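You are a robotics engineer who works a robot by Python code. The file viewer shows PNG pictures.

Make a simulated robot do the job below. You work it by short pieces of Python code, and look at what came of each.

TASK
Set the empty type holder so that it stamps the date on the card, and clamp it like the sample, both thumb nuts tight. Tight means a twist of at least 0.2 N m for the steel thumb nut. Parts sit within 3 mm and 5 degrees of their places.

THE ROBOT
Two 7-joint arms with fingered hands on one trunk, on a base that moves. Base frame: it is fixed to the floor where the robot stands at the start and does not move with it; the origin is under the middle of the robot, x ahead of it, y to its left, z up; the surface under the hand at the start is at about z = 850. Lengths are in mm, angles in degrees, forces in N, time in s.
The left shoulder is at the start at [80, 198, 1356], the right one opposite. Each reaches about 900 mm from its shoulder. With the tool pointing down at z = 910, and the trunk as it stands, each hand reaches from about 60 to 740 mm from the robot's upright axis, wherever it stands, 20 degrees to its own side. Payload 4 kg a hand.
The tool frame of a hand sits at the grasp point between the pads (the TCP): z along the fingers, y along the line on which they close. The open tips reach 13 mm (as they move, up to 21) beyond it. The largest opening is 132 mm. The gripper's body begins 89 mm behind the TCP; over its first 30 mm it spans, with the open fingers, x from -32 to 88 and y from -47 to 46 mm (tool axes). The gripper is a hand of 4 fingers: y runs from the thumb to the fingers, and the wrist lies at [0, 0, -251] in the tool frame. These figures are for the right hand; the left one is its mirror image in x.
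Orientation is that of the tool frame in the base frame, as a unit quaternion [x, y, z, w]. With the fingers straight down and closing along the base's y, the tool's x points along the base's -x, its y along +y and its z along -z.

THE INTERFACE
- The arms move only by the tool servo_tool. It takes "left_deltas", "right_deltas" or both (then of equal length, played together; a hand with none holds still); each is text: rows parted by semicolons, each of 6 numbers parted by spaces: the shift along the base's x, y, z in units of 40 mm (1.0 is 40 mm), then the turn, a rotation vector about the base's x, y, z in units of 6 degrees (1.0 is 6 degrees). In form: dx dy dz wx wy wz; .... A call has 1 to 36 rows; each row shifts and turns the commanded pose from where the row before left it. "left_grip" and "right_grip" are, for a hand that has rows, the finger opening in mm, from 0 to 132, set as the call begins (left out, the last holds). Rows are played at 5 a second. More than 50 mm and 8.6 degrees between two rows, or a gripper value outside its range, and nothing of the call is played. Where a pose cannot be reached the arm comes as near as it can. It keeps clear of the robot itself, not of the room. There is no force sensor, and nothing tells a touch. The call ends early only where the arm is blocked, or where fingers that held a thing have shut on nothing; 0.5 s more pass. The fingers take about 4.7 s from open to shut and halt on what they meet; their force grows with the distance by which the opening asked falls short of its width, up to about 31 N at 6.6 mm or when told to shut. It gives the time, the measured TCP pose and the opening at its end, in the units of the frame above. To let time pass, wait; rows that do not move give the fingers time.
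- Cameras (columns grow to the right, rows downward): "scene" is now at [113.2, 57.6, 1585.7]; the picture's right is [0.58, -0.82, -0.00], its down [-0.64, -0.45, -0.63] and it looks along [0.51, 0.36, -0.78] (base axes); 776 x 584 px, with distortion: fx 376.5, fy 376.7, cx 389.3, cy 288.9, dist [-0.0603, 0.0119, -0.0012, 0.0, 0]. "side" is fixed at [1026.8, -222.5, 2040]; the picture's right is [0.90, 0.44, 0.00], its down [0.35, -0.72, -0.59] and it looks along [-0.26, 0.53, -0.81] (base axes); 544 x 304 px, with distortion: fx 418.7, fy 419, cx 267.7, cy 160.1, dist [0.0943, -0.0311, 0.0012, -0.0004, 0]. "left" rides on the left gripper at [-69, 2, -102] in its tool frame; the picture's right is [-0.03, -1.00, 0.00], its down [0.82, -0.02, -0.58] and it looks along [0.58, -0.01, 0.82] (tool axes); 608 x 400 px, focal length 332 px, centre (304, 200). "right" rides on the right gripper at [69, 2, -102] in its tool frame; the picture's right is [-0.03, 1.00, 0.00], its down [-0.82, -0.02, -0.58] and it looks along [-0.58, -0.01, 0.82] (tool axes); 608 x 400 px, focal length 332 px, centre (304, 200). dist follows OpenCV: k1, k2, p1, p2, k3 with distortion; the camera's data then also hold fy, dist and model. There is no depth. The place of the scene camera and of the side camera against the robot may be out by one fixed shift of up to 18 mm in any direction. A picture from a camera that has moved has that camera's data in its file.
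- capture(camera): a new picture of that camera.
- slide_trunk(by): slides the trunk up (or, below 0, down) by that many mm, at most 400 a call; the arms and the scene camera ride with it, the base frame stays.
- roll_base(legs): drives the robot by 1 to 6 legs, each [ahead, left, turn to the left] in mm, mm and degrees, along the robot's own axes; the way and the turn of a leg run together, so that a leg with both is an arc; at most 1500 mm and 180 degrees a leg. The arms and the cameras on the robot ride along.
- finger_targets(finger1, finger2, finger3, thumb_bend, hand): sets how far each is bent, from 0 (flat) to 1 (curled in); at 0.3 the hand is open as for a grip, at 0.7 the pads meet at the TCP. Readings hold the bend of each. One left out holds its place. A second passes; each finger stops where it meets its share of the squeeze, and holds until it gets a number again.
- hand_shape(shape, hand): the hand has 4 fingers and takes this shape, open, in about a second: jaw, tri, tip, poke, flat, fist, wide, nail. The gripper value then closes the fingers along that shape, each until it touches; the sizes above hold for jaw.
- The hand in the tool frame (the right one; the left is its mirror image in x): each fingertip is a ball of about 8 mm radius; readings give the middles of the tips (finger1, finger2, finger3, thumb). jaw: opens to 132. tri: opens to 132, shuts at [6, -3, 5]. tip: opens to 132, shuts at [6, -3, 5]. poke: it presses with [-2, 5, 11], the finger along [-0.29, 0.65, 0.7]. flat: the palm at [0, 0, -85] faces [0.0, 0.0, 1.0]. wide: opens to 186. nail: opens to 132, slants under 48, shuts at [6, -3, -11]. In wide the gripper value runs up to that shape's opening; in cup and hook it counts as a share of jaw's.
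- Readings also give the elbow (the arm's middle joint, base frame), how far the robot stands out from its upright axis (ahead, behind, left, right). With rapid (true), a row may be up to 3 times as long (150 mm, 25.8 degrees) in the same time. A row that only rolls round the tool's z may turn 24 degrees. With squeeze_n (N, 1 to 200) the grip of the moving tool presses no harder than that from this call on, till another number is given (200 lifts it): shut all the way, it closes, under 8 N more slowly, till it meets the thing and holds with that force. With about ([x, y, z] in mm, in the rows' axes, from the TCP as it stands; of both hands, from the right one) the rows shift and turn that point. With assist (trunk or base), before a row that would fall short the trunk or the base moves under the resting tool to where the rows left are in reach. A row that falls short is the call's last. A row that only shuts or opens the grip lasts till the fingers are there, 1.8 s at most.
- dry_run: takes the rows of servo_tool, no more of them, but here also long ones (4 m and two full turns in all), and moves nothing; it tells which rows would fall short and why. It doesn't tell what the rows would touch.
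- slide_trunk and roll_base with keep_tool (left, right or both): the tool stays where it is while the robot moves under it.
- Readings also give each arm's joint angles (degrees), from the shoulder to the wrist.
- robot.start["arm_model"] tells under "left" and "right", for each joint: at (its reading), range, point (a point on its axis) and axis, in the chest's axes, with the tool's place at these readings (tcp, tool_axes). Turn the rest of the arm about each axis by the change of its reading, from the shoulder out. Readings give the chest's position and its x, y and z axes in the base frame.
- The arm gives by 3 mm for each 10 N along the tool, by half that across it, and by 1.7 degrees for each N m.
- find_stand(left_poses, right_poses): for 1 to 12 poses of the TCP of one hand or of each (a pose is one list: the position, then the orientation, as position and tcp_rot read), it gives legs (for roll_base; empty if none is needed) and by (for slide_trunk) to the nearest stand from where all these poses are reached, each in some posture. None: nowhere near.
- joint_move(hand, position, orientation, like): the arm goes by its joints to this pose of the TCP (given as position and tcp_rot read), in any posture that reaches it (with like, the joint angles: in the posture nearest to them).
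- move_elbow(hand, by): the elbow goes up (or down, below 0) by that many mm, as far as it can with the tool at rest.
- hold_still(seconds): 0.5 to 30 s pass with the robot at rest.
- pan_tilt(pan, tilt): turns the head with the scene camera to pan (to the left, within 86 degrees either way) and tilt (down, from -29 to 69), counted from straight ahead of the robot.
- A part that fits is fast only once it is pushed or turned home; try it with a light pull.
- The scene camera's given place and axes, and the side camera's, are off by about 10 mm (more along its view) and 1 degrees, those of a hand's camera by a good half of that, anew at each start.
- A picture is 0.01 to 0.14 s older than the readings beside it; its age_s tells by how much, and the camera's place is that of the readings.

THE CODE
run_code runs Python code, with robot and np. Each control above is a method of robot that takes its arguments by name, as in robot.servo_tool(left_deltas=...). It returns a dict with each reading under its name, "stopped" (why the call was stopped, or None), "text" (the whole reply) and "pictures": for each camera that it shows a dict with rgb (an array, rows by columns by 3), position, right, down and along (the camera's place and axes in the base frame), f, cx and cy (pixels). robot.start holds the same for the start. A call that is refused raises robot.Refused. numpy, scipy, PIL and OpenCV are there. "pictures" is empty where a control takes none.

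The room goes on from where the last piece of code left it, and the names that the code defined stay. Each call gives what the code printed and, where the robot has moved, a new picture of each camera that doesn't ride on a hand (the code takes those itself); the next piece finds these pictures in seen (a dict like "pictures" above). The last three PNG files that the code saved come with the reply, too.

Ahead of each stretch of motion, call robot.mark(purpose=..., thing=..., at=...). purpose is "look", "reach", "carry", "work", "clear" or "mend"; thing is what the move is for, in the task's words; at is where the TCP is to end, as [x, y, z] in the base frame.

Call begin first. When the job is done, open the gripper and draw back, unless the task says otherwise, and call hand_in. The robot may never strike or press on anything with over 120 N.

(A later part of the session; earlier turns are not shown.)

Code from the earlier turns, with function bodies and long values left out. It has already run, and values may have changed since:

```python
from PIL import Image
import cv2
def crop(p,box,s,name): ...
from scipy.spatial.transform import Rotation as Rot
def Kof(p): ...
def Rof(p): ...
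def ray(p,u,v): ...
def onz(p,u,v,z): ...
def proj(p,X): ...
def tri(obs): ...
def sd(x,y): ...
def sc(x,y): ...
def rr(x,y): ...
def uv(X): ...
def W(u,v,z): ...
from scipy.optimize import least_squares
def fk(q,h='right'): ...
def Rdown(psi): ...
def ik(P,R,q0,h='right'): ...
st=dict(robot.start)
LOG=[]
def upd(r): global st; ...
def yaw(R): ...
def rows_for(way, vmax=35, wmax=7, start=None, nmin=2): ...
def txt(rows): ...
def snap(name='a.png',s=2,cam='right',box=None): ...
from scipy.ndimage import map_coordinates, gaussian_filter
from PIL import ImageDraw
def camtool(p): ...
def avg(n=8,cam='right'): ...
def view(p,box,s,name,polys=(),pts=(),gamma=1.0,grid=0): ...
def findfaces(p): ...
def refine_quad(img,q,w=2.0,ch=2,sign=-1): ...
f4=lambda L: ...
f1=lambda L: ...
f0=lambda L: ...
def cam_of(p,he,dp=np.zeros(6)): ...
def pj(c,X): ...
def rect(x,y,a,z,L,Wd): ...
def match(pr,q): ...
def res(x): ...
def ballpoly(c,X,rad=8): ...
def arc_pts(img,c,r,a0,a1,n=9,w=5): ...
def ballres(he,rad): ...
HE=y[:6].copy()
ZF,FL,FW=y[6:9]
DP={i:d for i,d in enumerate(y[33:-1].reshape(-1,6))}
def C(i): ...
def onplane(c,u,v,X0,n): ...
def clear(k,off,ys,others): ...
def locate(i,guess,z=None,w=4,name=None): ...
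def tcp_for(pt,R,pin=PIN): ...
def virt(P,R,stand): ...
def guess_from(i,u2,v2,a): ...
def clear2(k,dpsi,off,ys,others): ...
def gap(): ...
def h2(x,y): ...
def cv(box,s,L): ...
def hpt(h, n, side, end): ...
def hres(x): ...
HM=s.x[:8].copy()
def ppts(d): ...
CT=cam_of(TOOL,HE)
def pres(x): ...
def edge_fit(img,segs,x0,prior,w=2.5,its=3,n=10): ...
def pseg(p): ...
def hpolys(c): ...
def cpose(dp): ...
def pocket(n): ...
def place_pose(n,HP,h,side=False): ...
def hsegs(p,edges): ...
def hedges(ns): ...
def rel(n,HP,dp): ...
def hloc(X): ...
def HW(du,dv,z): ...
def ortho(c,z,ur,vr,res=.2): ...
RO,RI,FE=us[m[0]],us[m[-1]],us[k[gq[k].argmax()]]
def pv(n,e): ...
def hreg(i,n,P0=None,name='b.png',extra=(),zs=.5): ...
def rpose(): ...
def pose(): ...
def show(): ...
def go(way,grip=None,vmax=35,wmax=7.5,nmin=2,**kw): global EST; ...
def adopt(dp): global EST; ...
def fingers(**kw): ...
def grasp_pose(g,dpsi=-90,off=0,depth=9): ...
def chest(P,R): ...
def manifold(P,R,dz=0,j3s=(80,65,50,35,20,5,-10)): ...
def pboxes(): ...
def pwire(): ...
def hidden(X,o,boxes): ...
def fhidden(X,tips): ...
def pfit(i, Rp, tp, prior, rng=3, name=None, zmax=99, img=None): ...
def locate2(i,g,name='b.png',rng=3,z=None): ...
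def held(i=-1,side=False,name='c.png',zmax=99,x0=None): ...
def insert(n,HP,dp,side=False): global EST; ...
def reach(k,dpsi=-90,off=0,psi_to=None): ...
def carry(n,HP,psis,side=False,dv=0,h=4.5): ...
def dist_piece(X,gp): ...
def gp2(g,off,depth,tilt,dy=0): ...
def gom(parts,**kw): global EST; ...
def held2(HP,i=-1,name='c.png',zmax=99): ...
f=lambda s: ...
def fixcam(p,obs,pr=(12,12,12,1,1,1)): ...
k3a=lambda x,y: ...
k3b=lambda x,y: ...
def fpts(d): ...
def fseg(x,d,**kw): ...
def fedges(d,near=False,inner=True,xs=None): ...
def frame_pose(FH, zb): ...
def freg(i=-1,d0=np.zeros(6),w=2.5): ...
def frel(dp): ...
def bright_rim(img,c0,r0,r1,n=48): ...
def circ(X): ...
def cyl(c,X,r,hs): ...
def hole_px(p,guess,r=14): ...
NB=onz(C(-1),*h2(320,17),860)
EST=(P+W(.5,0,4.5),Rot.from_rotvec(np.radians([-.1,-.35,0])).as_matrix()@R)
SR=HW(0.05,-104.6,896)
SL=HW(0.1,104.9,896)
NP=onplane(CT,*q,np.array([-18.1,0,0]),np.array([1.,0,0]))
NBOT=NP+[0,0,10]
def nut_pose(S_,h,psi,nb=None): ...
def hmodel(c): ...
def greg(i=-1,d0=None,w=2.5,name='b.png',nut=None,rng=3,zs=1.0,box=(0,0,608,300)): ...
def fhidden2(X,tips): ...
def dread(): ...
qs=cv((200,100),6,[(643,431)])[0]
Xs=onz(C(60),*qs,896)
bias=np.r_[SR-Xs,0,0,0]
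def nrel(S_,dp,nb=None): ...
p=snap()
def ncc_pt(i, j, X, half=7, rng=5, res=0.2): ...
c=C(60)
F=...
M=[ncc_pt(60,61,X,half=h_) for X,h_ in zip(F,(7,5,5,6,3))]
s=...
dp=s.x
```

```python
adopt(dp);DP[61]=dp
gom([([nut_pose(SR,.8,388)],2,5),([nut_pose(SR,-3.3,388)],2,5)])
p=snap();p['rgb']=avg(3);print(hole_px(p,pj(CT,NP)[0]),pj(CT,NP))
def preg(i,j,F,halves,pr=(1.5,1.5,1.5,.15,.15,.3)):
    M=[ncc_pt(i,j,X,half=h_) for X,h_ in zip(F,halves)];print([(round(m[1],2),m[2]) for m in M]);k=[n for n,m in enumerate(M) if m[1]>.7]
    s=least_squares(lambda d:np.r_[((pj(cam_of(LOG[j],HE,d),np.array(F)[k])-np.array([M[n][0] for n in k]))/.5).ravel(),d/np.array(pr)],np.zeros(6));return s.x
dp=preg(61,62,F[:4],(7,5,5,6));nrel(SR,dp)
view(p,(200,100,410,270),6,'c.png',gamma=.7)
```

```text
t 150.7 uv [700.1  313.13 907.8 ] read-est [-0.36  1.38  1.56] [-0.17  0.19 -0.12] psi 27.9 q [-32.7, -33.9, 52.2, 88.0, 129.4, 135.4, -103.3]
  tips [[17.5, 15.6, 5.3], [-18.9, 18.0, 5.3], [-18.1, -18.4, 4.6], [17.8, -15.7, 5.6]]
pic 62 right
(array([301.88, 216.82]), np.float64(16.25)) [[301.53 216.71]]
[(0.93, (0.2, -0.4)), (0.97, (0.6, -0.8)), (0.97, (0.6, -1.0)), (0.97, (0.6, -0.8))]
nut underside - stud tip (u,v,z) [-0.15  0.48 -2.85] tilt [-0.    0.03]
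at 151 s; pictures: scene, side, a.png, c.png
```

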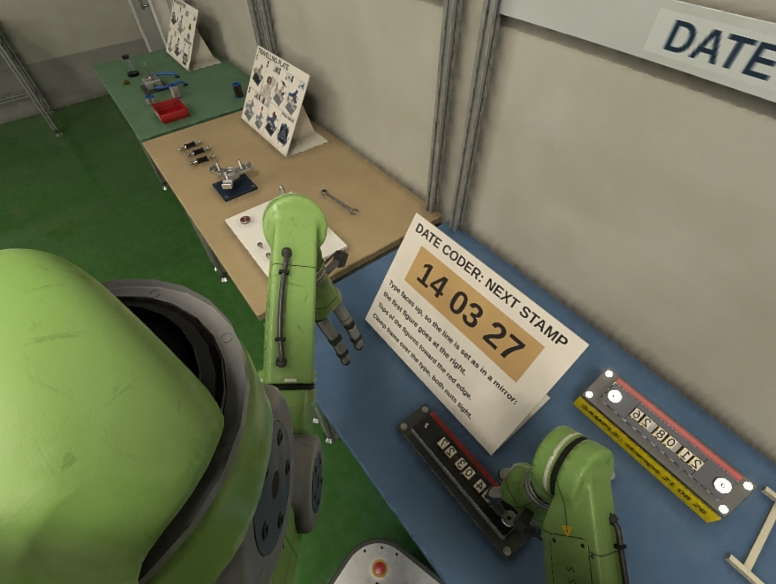

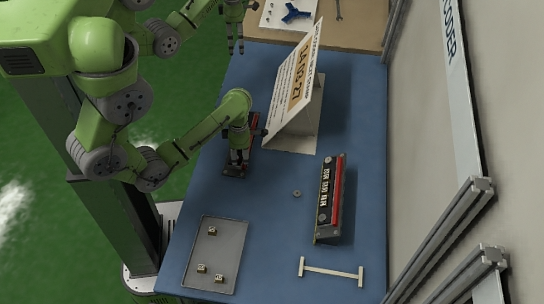

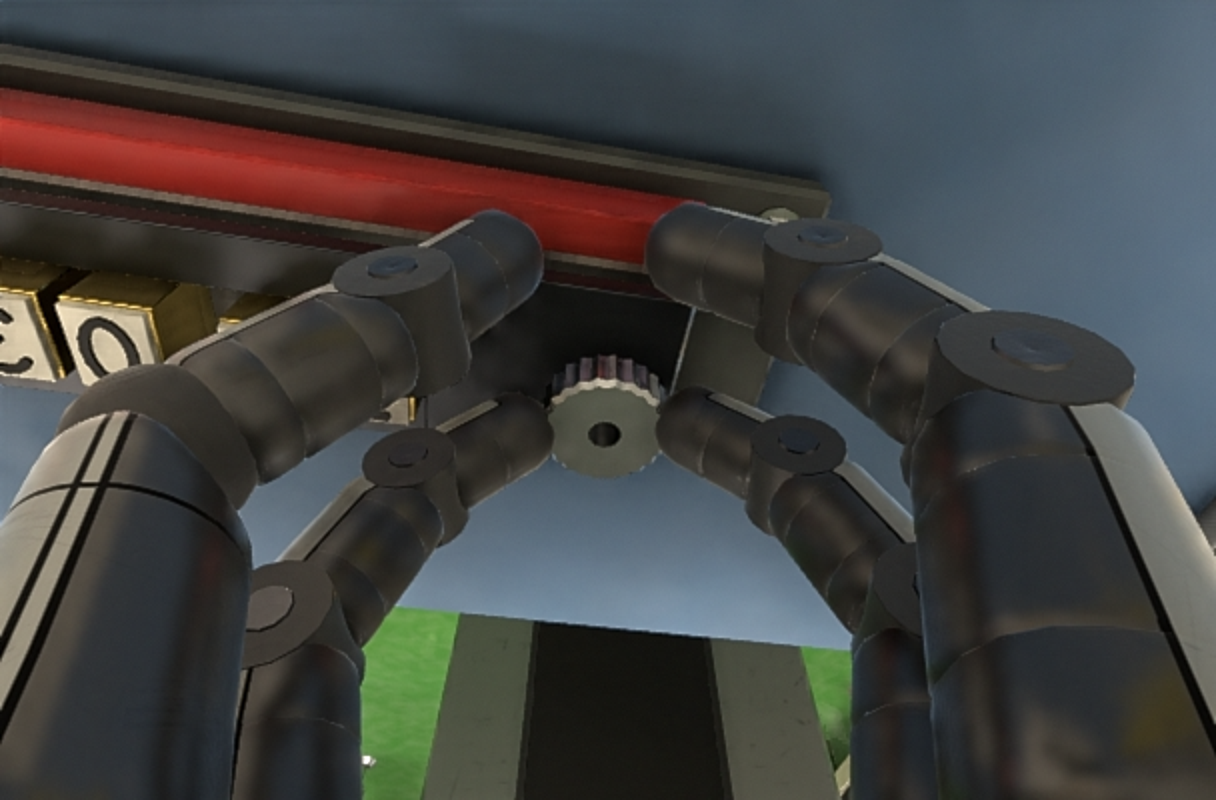

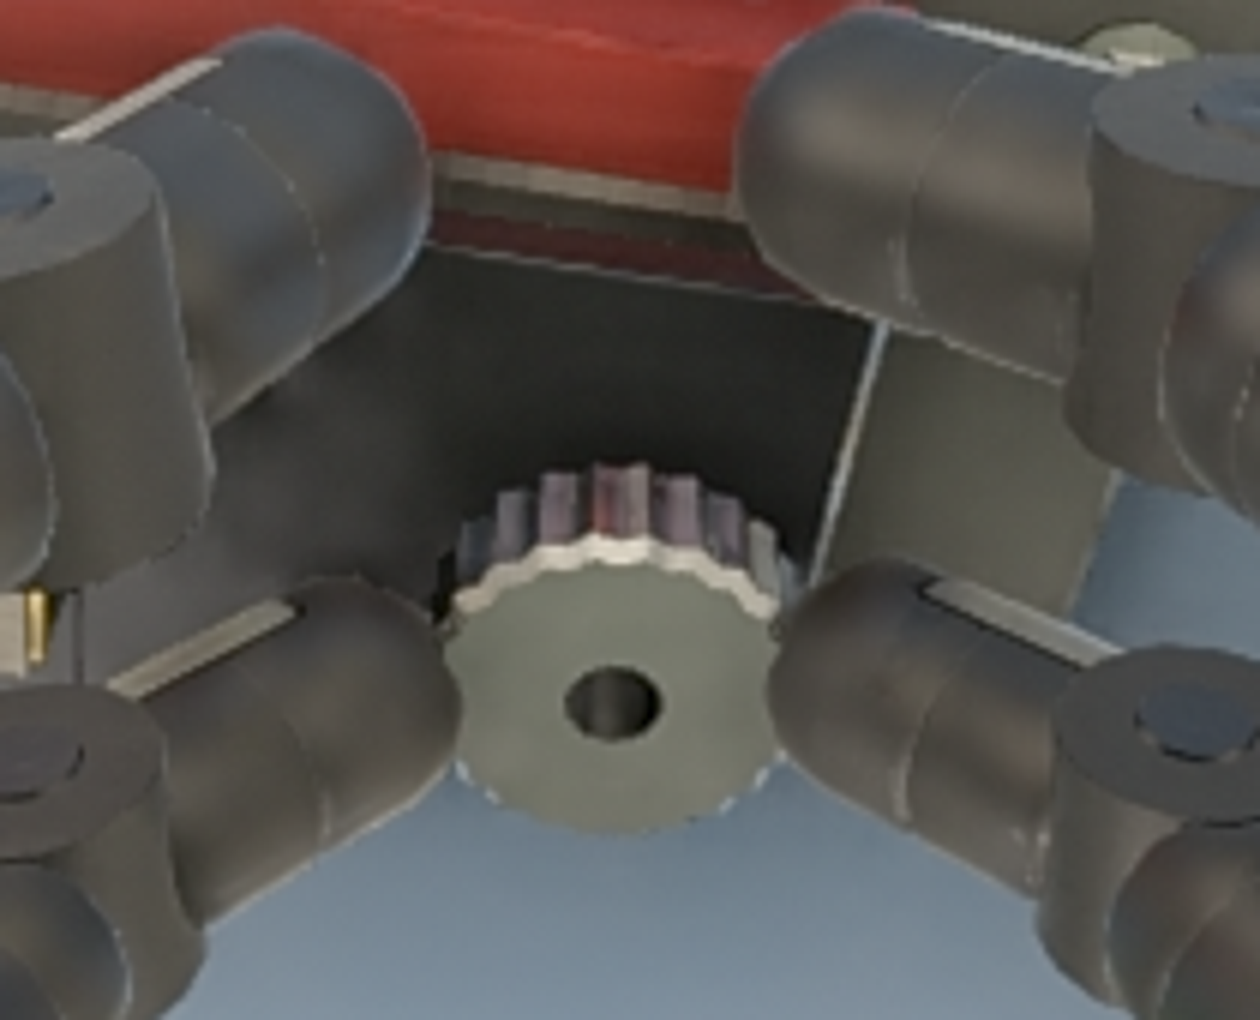

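```python
show()
print({k:v for k,v in st.items() if k not in ('pictures','text','arm_model')})
snap()
```

```text
t 150.7 uv [700.1  313.13 907.8 ] read-est [-0.36  1.38  1.56] [-0.17  0.19 -0.12] psi 27.9 q [-32.7, -33.9, 52.2, 88.0, 129.4, 135.4, -103.3]
  tips [[17.5, 15.6, 5.3], [-18.9, 18.0, 5.3], [-18.1, -18.4, 4.6], [17.8, -15.7, 5.6]]
{'stopped': None, 'clock': 150.7, 'left_position': [371.8, 870.5, 1048.1], 'left_tcp_rot': [-0.279, 0.96, 0.0, 0.0], 'left_gripper_width': 132.0, 'left_shape': 'jaw', 'left_bend': [0.3, 0.3, 0.3, 0.3], 'left_fingertips': [[-17.7, 74.6, 4.9], [17.7, 74.3, 5.2], [17.8, -73.6, 4.8], [-17.6, -74.5, 5.2]], 'left_joint angles': [36.3, -40.7, 93.5, 63.8, 69.1, -158.5, 122.8], 'left_elbow': [268.1, 602.3, 1195.8], 'right_position': [585.8, 495.0, 907.8], 'right_tcp_rot': [0.971, 0.241, -0.002, 0.001], 'right_gripper_width': 17.0, 'right_shape': 'jaw', 'right_bend': [0.65, 0.64, 0.64, 0.65], 'right_fingertips': [[17.5, 15.6, 5.3], [-18.9, 18.0, 5.3], [-18.1, -18.4, 4.6], [17.8, -15.7, 5.6]], 'right_joint angles': [-32.7, -33.9, 52.2, 88.0, 129.4, 135.4, -103.3], 'right_elbow': [458.4, 217.6, 1108.9], 'trunk travel left (down, up)': [-806.0, 34.0], 'robot x, y, heading': [286.6, 341.2, 32.6], 'stands out': [446.0, 275.0, 480.0, 327.0], 'chest position': [289.7, 350.1, 1394.9], 'chest axes': [[0.8429, 0.538, -0.001], [-0.538, 0.8429, -0.0006], [0.0005, 0.001, 1.0]], 'head pan, tilt': [35.2, 50.9], "right joints allow a turn about the tool's z of": [290.0, -80.0], 'cut short': 'leg 1', 'stopped in row 11 (right hand)': "the arm was blocked (arm near the robot's body); the commanded pose is now the measured one", 'right hand out of reach, approached as far as the arm can': 'row 1', 'stopped in row 1 (right hand)': 'the held thing left the tool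; the commanded pose is now the measured one'}
pic 63 right
at 151 s; pictures: a.png
```

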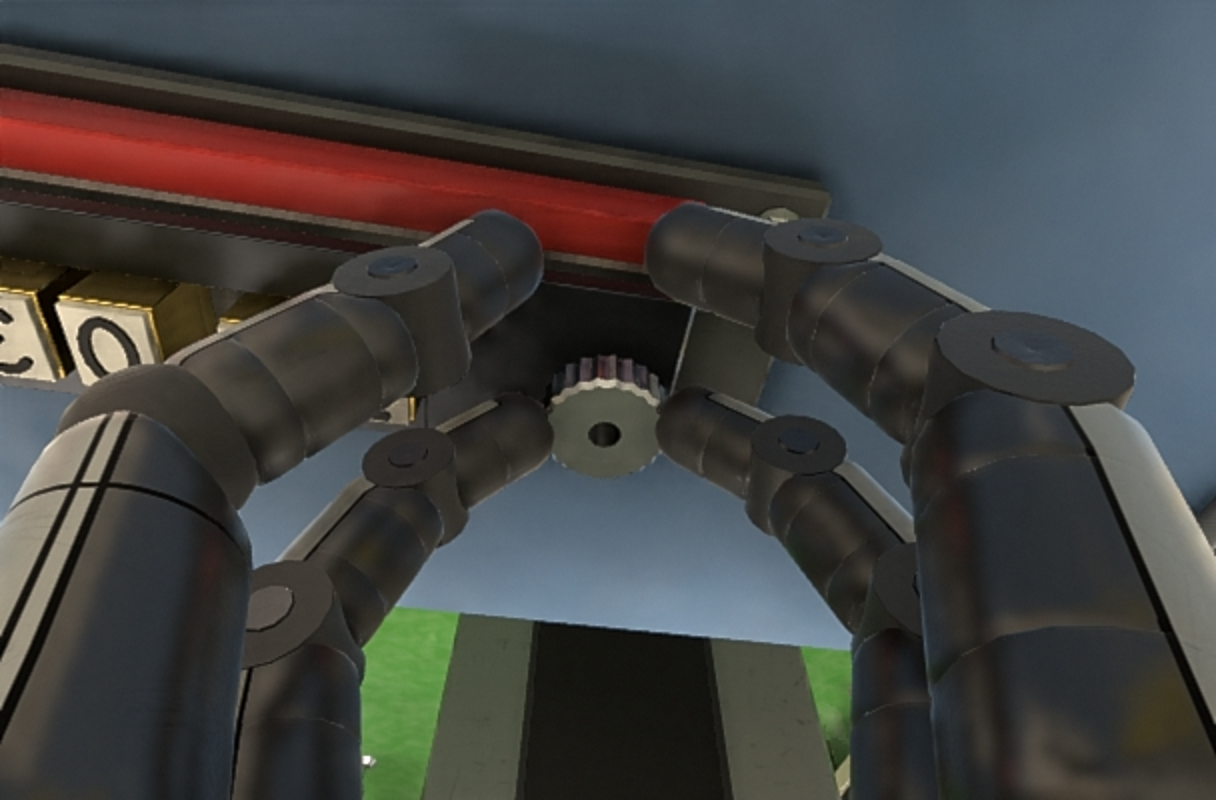

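```python
psis=np.linspace(388,170,27)[1:]
way=[nut_pose(SR,-3.3-0.7*(388-p)/218,p) for p in psis]
robot.mark(purpose='work',thing='thumb nut',at=[float(x) for x in way[-1][0]])
r=go(way,wmax=8.0)
print(r['text'][:600])
snap()
```

```text
t 156.9 uv [667.05 316.22 908.1 ] read-est [0.57 0.26 2.56] [ 0.09 -0.24 -0.44] psi 169.6 q [-38.6, -16.6, 15.5, 115.4, 116.6, 151.7, 108.4]
  tips [[17.5, 15.6, 5.3], [-18.3, 17.3, 4.7], [-18.1, -17.1, 4.6], [17.8, -15.7, 5.6]]
clock: 156.9
left_position: [371.6, 870.4, 1048.1]
left_tcp_rot: [-0.279, 0.96, 0.0, 0.0]
left_gripper_width: 132.0
left_shape: jaw
left_bend: [0.3, 0.3, 0.3, 0.3]
left_fingertips: [[-17.7, 74.6, 4.9], [17.7, 74.3, 5.2], [17.8, -73.6, 4.8], [-17.6, -74.5, 5.2]]
left_joint angles: [36.3, -40.7, 93.5, 63.8, 69.1, -158.5, 122.8]
left_elbow: [268.1, 602.3, 1195.8]
right_position: [553.2, 488.8, 908.1]
right_tcp_rot: [0.091, 0.996, 0.001, 0.002]
right_gripper_width: 16.9
right_shape: jaw
right_bend: [0.65, 0.64, 0.64, 0.65]
right_fingertips: [[17.5, 15.6, 5.3], [-18.3, 17.3, 4.7], [-18.1, -17.1, 4.
pic 64 right
at 157 s; pictures: scene, side, a.png
```

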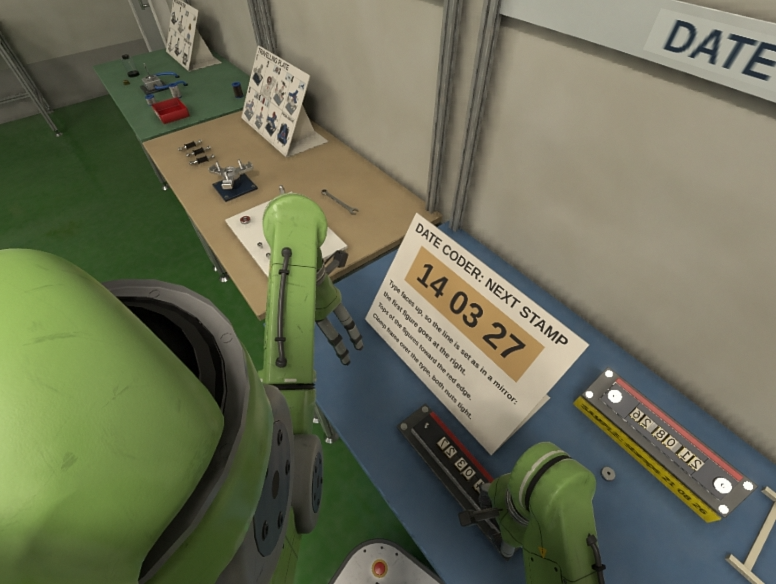

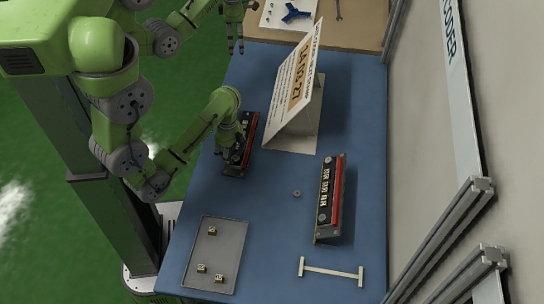

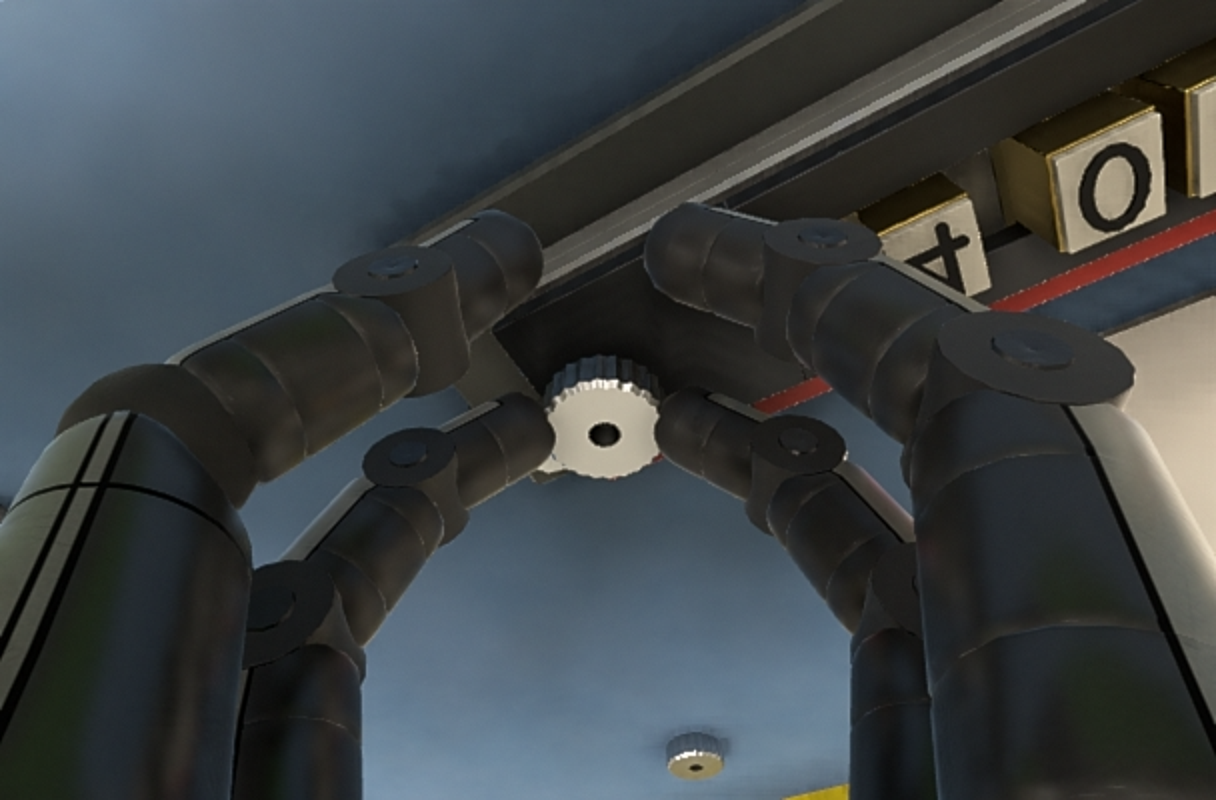

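```python
p=LOG[-1];p['rgb']=avg(6)
d0=np.r_[(rpose()[0]-EST[0])*.7,0,0,0]
dp=greg(-1,d0=d0,nut=NP,zs=2.0,box=(200,0,608,300))
nrel(SR,dp)
for i in (62,63,64): print(hole_px(LOG[i],(302,217)))
```

```text
dp [ 0.8  -0.68  2.5 ] [ 0.02 -0.04  0.04] med 0.12 4
nut underside - stud tip (u,v,z) [ 0.82 -0.67 -1.48] tilt [0.04 0.02]
(array([301.88, 216.82]), np.float64(16.25))
(array([301.9 , 216.83]), np.float64(16.25))
(array([301.82, 216.93]), np.float64(15.75))
at 157 s; pictures: b.png
```

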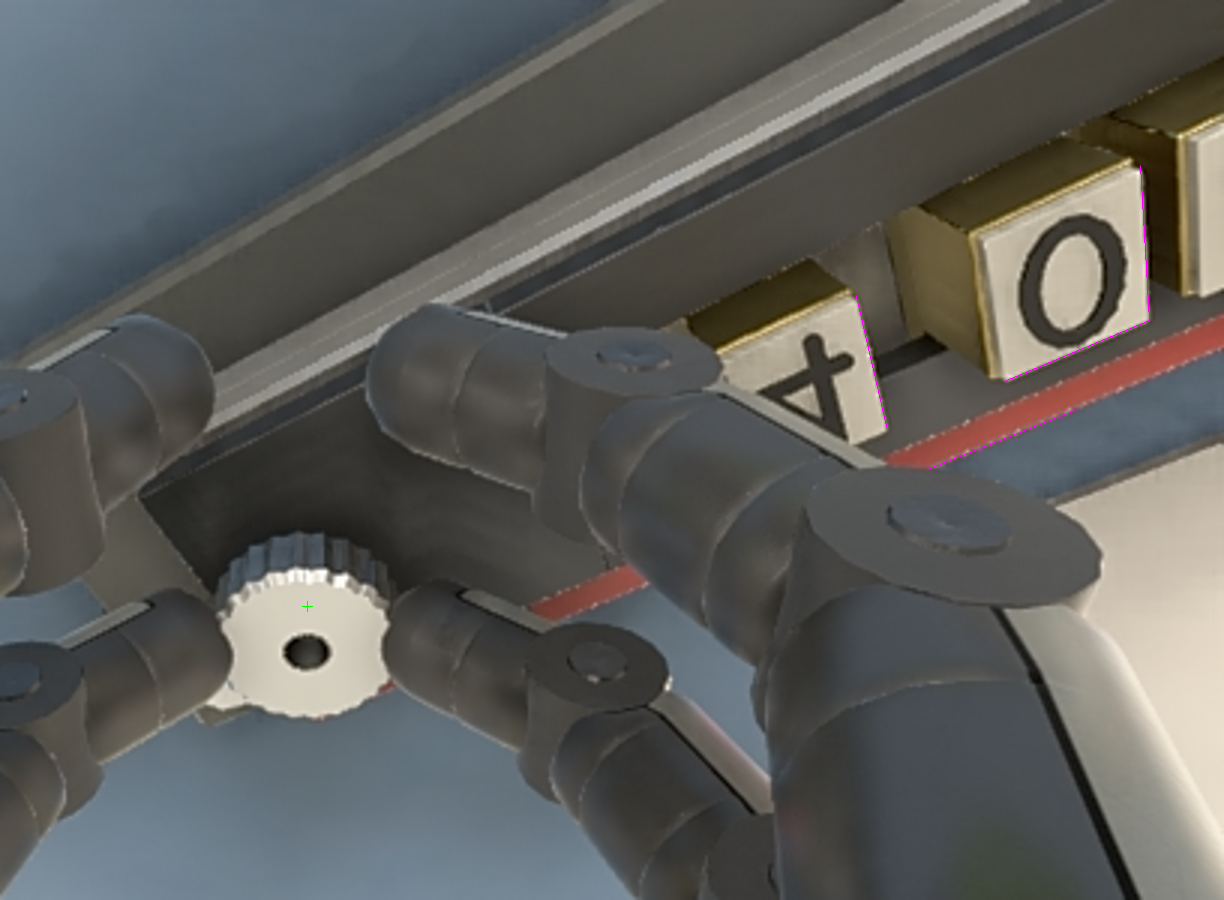

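```python
w=nut_pose(SR,1.5,170)
robot.mark(purpose='work',thing='thumb nut',at=[float(x) for x in w[0]])
go([w],vmax=3)
p=snap();p['rgb']=avg(6)
dp=greg(-1,d0=DP[64]-np.r_[0,0,3.5,0,0,0],nut=NP,zs=2.0,box=(200,0,608,300))
nrel(SR,dp);print(hole_px(p,(302,217)))
```

```text
t 157.9 uv [667.58 315.86 911.6 ] read-est [ 1.09 -0.1   0.56] [ 0.1  -0.12 -0.21] psi 169.8 q [-38.6, -17.2, 17.0, 115.3, 114.9, 153.7, 106.4]
  tips [[17.5, 15.6, 5.3], [-18.3, 17.3, 4.7], [-18.1, -17.1, 4.6], [17.8, -15.7, 5.6]]
pic 65 right
dp [ 0.62 -0.72  1.97] [ 0.06 -0.07 -0.05] med 0.09 5
nut underside - stud tip (u,v,z) [ 0.63 -0.72  3.49] tilt [0.07 0.06]
(array([301.84, 217.1 ]), np.float64(16.0))
at 158 s; pictures: scene, side, a.png, b.png
```

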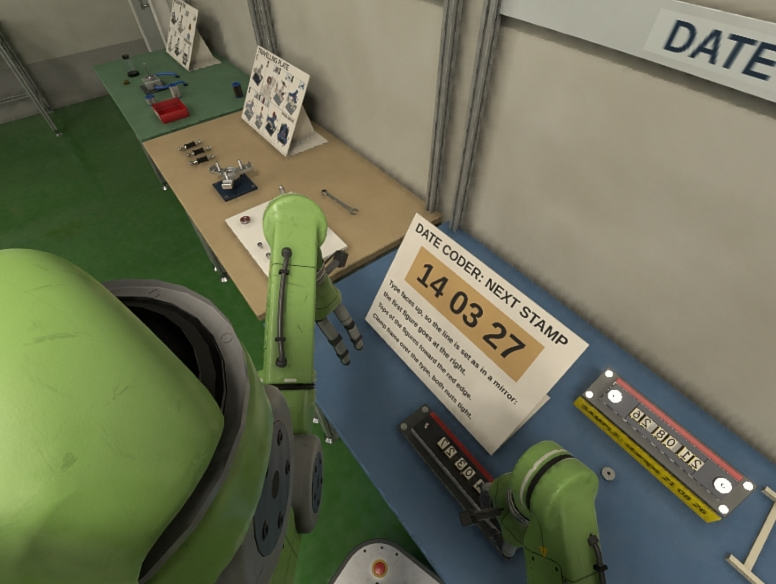

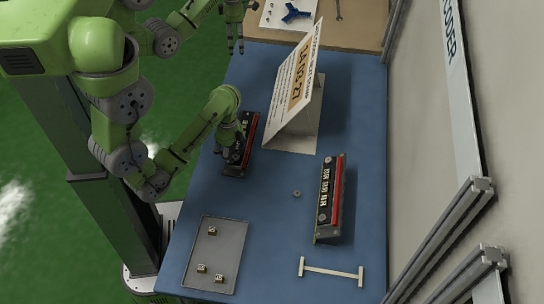

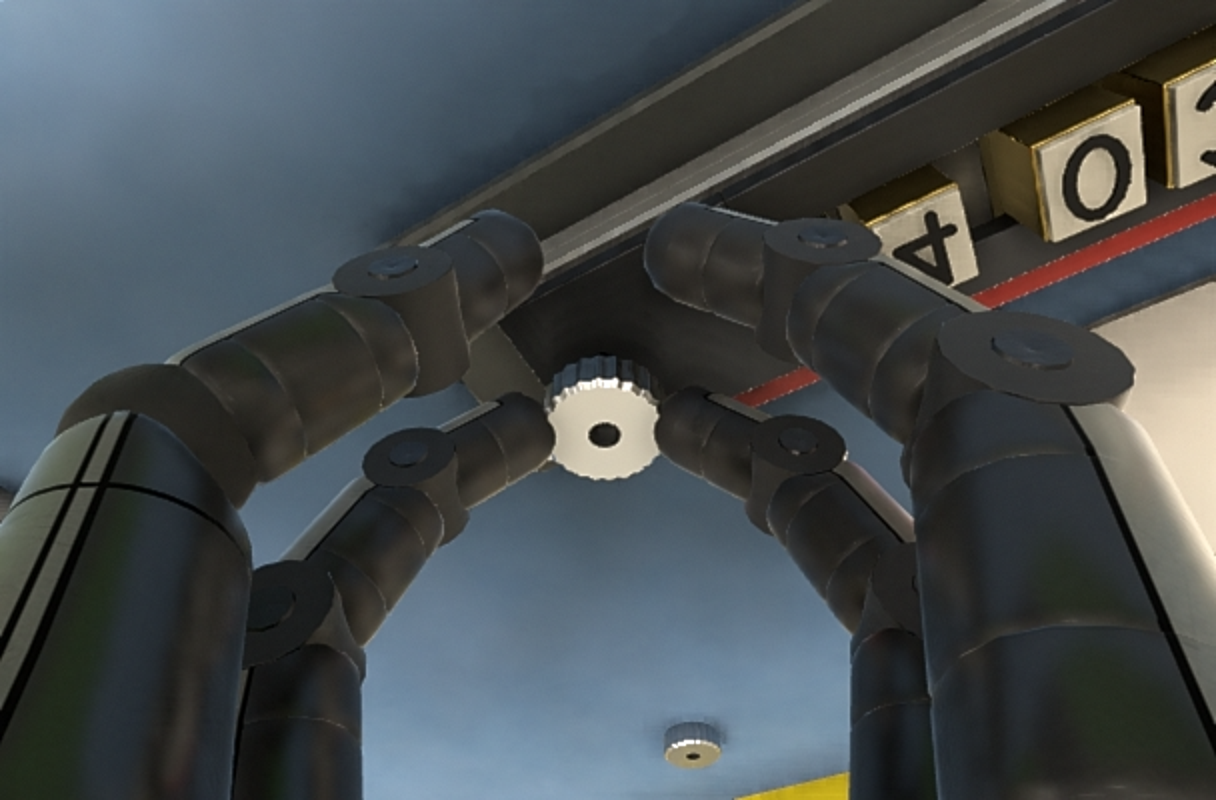

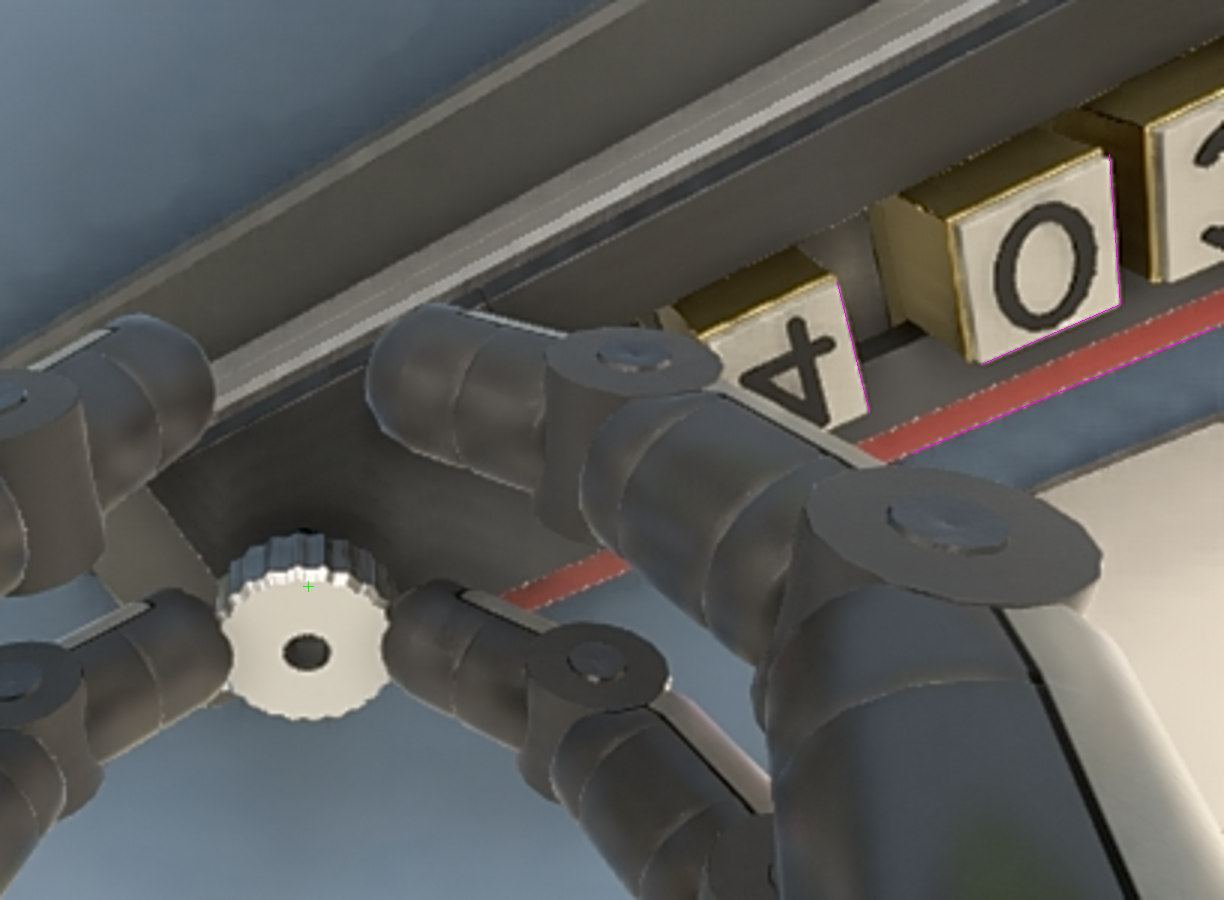

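```python
ims=[]
for i in (60,61,62,64,65):
    p=LOG[i];print(i,uv(p['P']),round(yaw(p['R']),1),hole_px(p,(302,217)))
    a=(255*(np.clip(p['rgb'],0,255)/255.)**.6).astype(np.uint8)
    ims.append(Image.fromarray(a).crop((252,130,352,260)).resize((500,650),Image.BICUBIC))
M=Image.new('RGB',(1500,1300))
for k,im in enumerate(ims): M.paste(im,((k%3)*500,(k//3)*650))
M.save('a.png')
view(LOG[60],(0,0,608,400),2,'b.png',gamma=.7)
```

```text
60 [700.46 311.75 936.54] 28.0 (array([301.73, 216.37]), np.float64(16.5))
61 [700.46 311.75 911.54] 28.0 (array([301.61, 216.58]), np.float64(16.25))
62 [700.46 311.75 906.24] 28.0 (array([301.88, 216.82]), np.float64(16.25))
64 [666.49 315.96 905.54] 170.0 (array([301.82, 216.93]), np.float64(15.75))
65 [666.49 315.96 911.04] 170.0 (array([301.84, 217.1 ]), np.float64(16.0))
at 158 s; pictures: a.png, b.png
```

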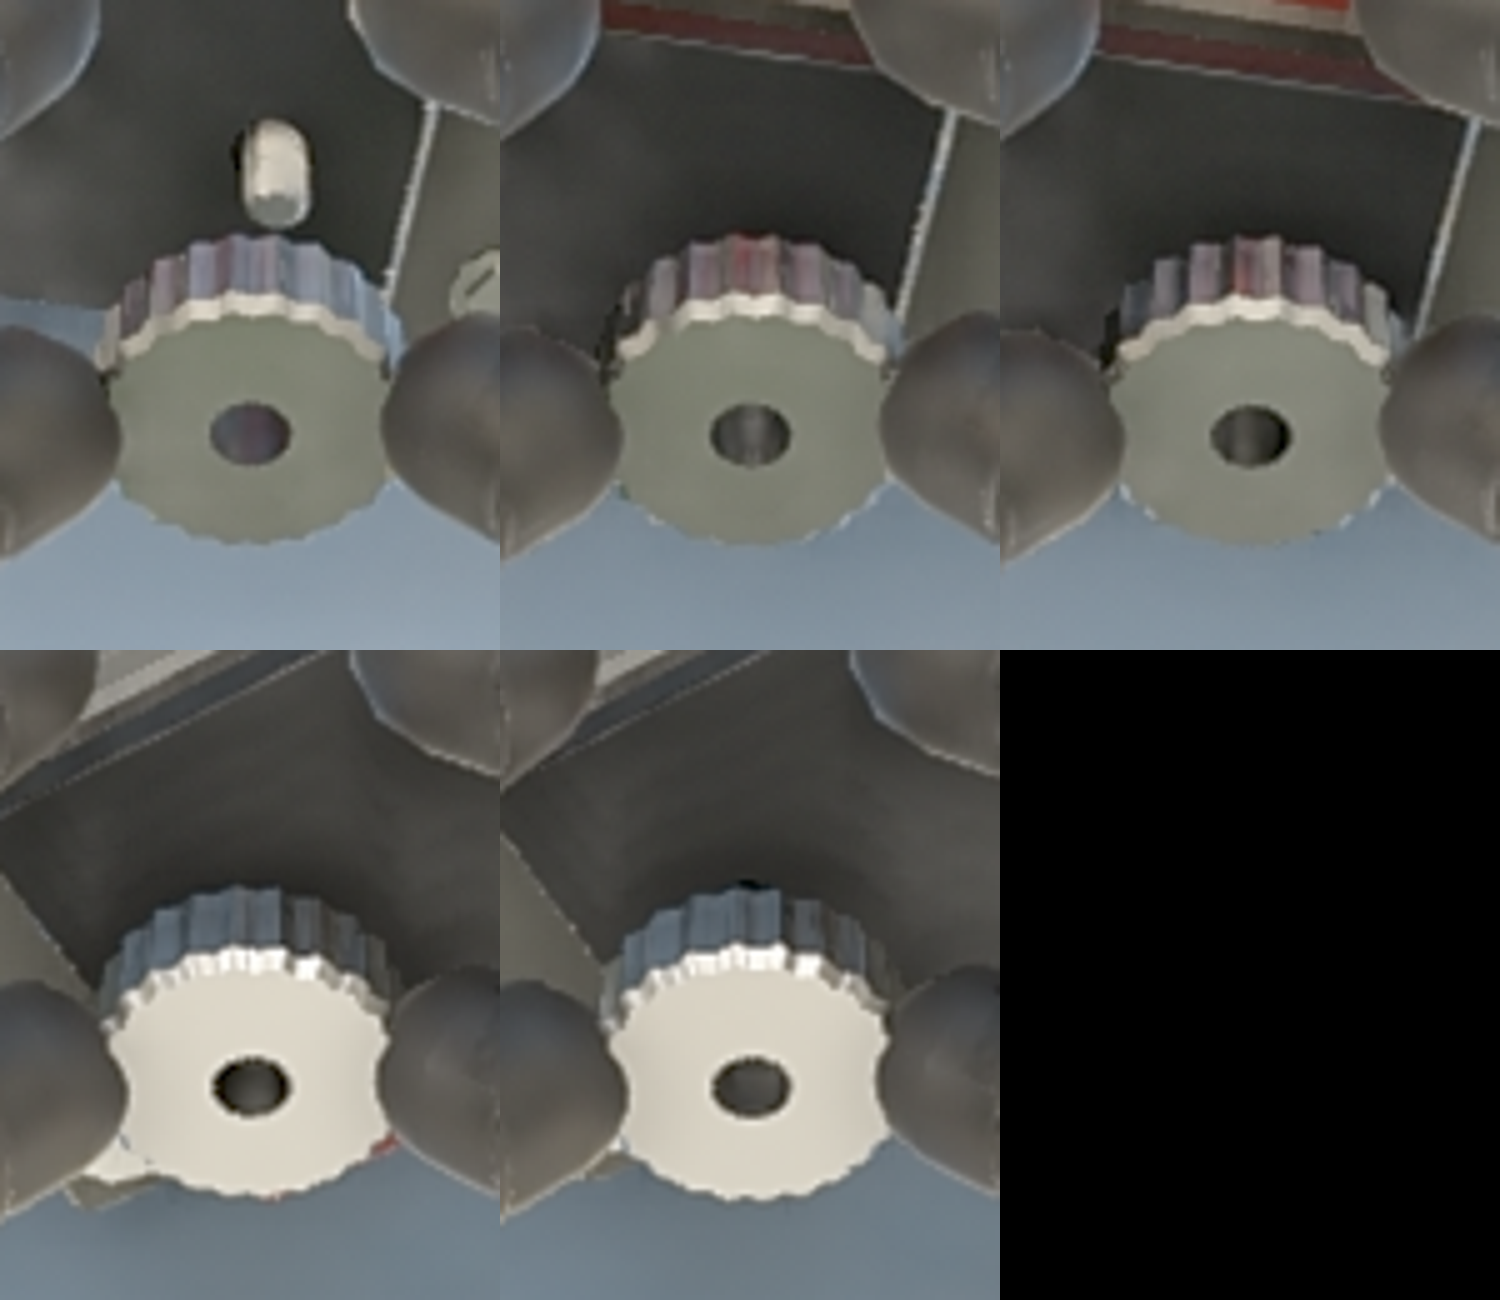

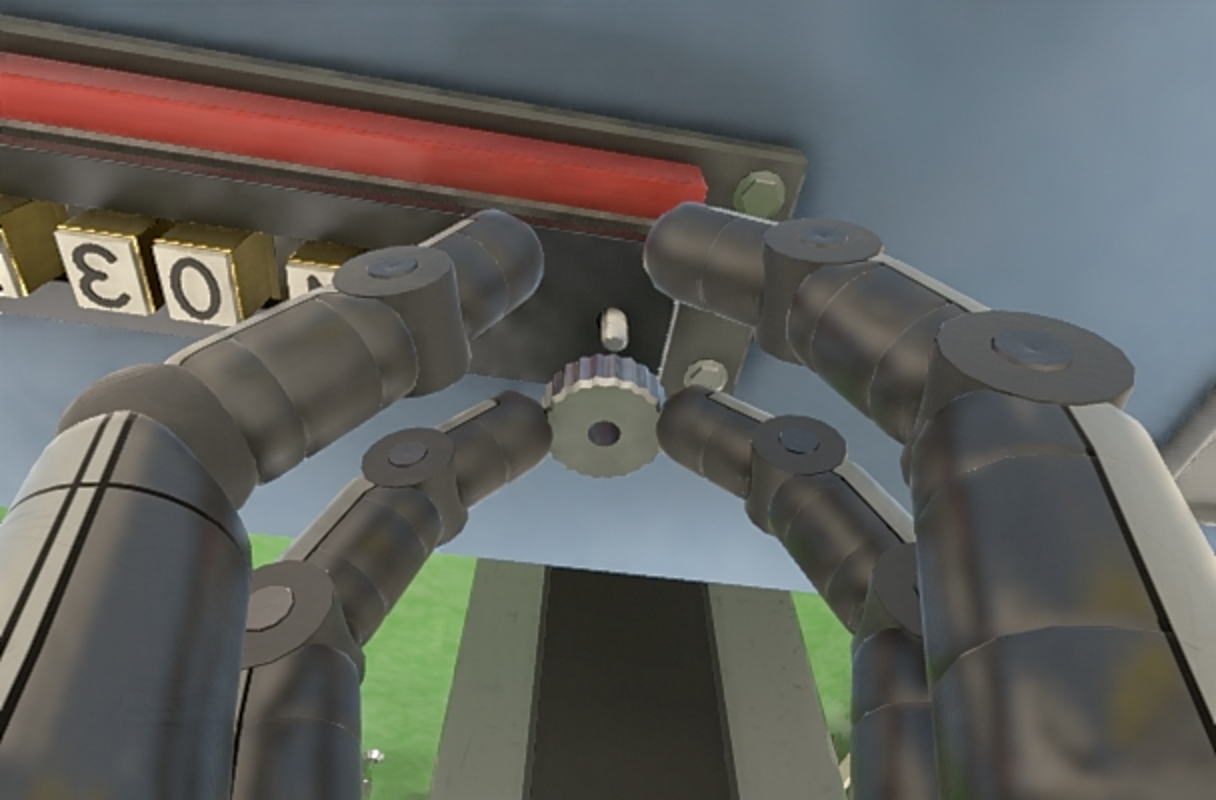

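```python
F=[HW(*pocket(n)[:2],898) if len(np.shape(pocket(n)))==1 else None for n in range(6)]
print([np.round(pocket(n),1) for n in range(6)])
for i in (64,65):
    A,us,vs=ortho(C(i),886,(-50,45),(-140,20),.15)
    Image.fromarray((255*(np.clip(A,0,255)/255)**.6).astype(np.uint8)).save('o%d.png'%i)
A,us,vs=ortho(C(60),886,(-50,45),(-140,20),.15);Image.fromarray((255*(np.clip(A,0,255)/255)**.6).astype(np.uint8)).save('o60.png')
ims=[Image.open('o%d.png'%i) for i in (60,64,65)];M=Image.new('RGB',(ims[0].width*3,ims[0].height))
for k,im in enumerate(ims):
    d=ImageDraw.Draw(im)
    for u_ in (-22,0,22): d.line([((45-u_)/.15,0),((45-u_)/.15,2000)],fill=(255,0,255))
    for v_ in (-120,-104.6): d.line([(0,(v_+140)/.15),(2000,(v_+140)/.15)],fill=(255,0,255))
    M.paste(im,(k*im.width,0))
import os
for i in (60,64,65): os.remove('o%d.png'%i)
M.save('a.png')
print(pj(C(64),NB),pj(C(65),NB),NB)
view(LOG[64],(325,360,370,400),12,'b.png',polys=cyl(C(64),NB,12.5,[1.3,9]),pts=pj(C(64),NB))
```

```text
[array([557.3, 530. , 877.7]), array([551.7, 549. , 877.7]), array([543.7, 576. , 877.7]), array([538.1, 595.1, 877.7]), array([530.1, 622.1, 877.7]), array([524.5, 641.2, 877.7])]
[[344.22 383.62]] [[344.17 377.91]] [802.77 473.35 860.  ]
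at 158 s; pictures: a.png, b.png
```

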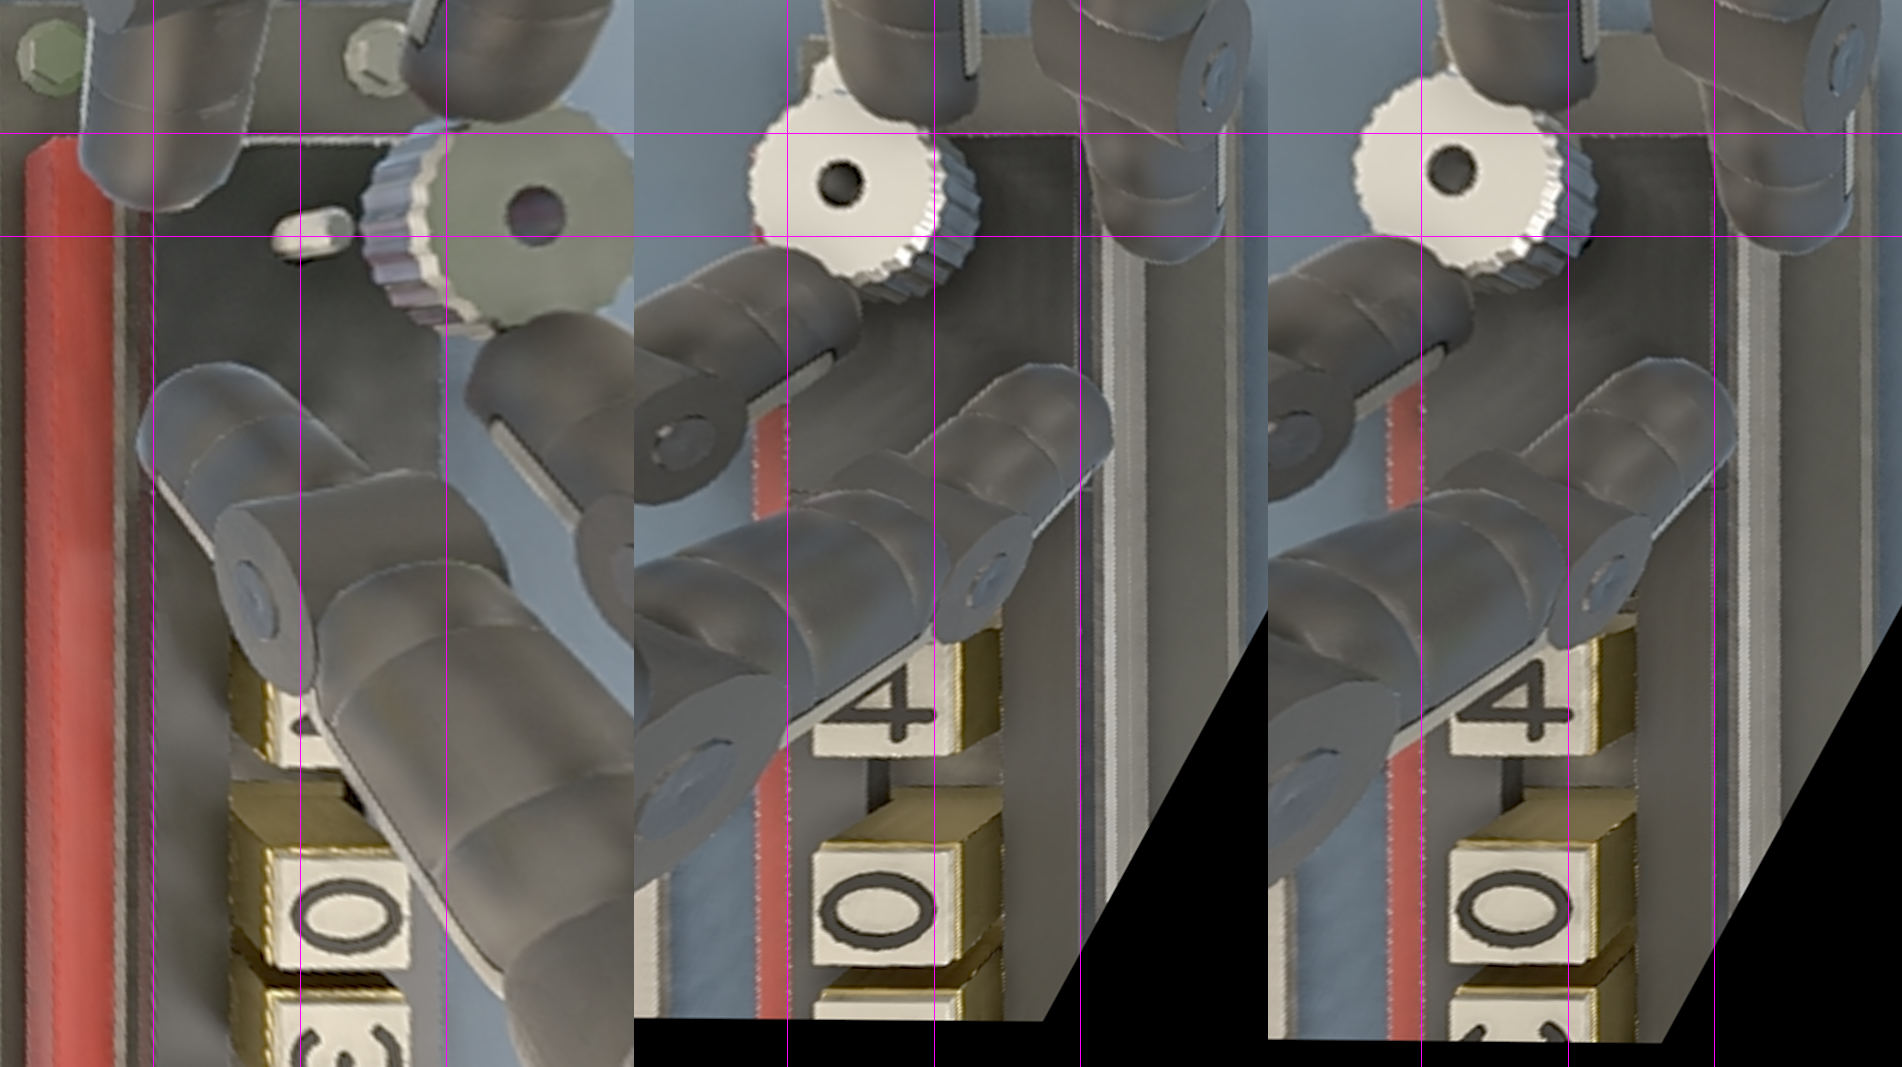

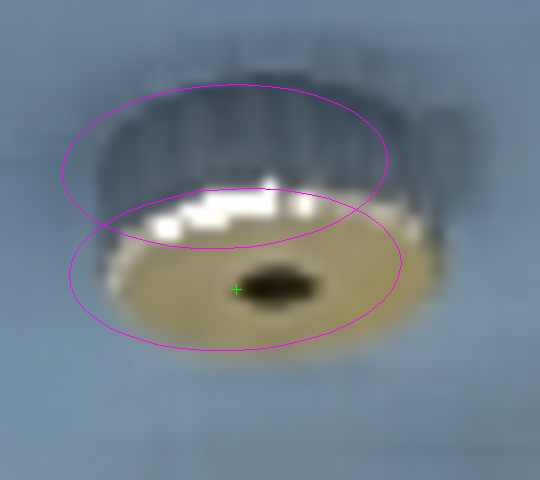

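```python
psis=np.linspace(170,400,29)[1:]
hh=lambda f:1.5+0.5*f+9*np.sin(np.pi*f)**.7 if f<1 else 2.0
way=[nut_pose(SR,hh((p-170)/230),p) for p in psis]
end=nut_pose(SR,-3.3,400)
robot.mark(purpose='mend',thing='thumb nut',at=[float(x) for x in end[0]])
gom([(way,20,8.3),([end],2.5,8)])
p=snap();p['rgb']=avg(6);print(hole_px(p,(302,217)))
```

```text
t 164.8 uv [699.84 315.5  907.7 ] read-est [0.55 0.15 1.46] [-0.11 -0.04 -0.38] psi 39.6 q [-33.3, -36.9, 58.2, 83.2, 131.6, 132.1, -112.1]
  tips [[17.5, 15.6, 5.3], [-18.0, 18.3, 5.2], [-18.1, -17.1, 4.6], [17.8, -15.7, 5.6]]
pic 66 right
(array([302.37, 217.38]), np.float64(16.0))
at 165 s; pictures: scene, side, a.png
```

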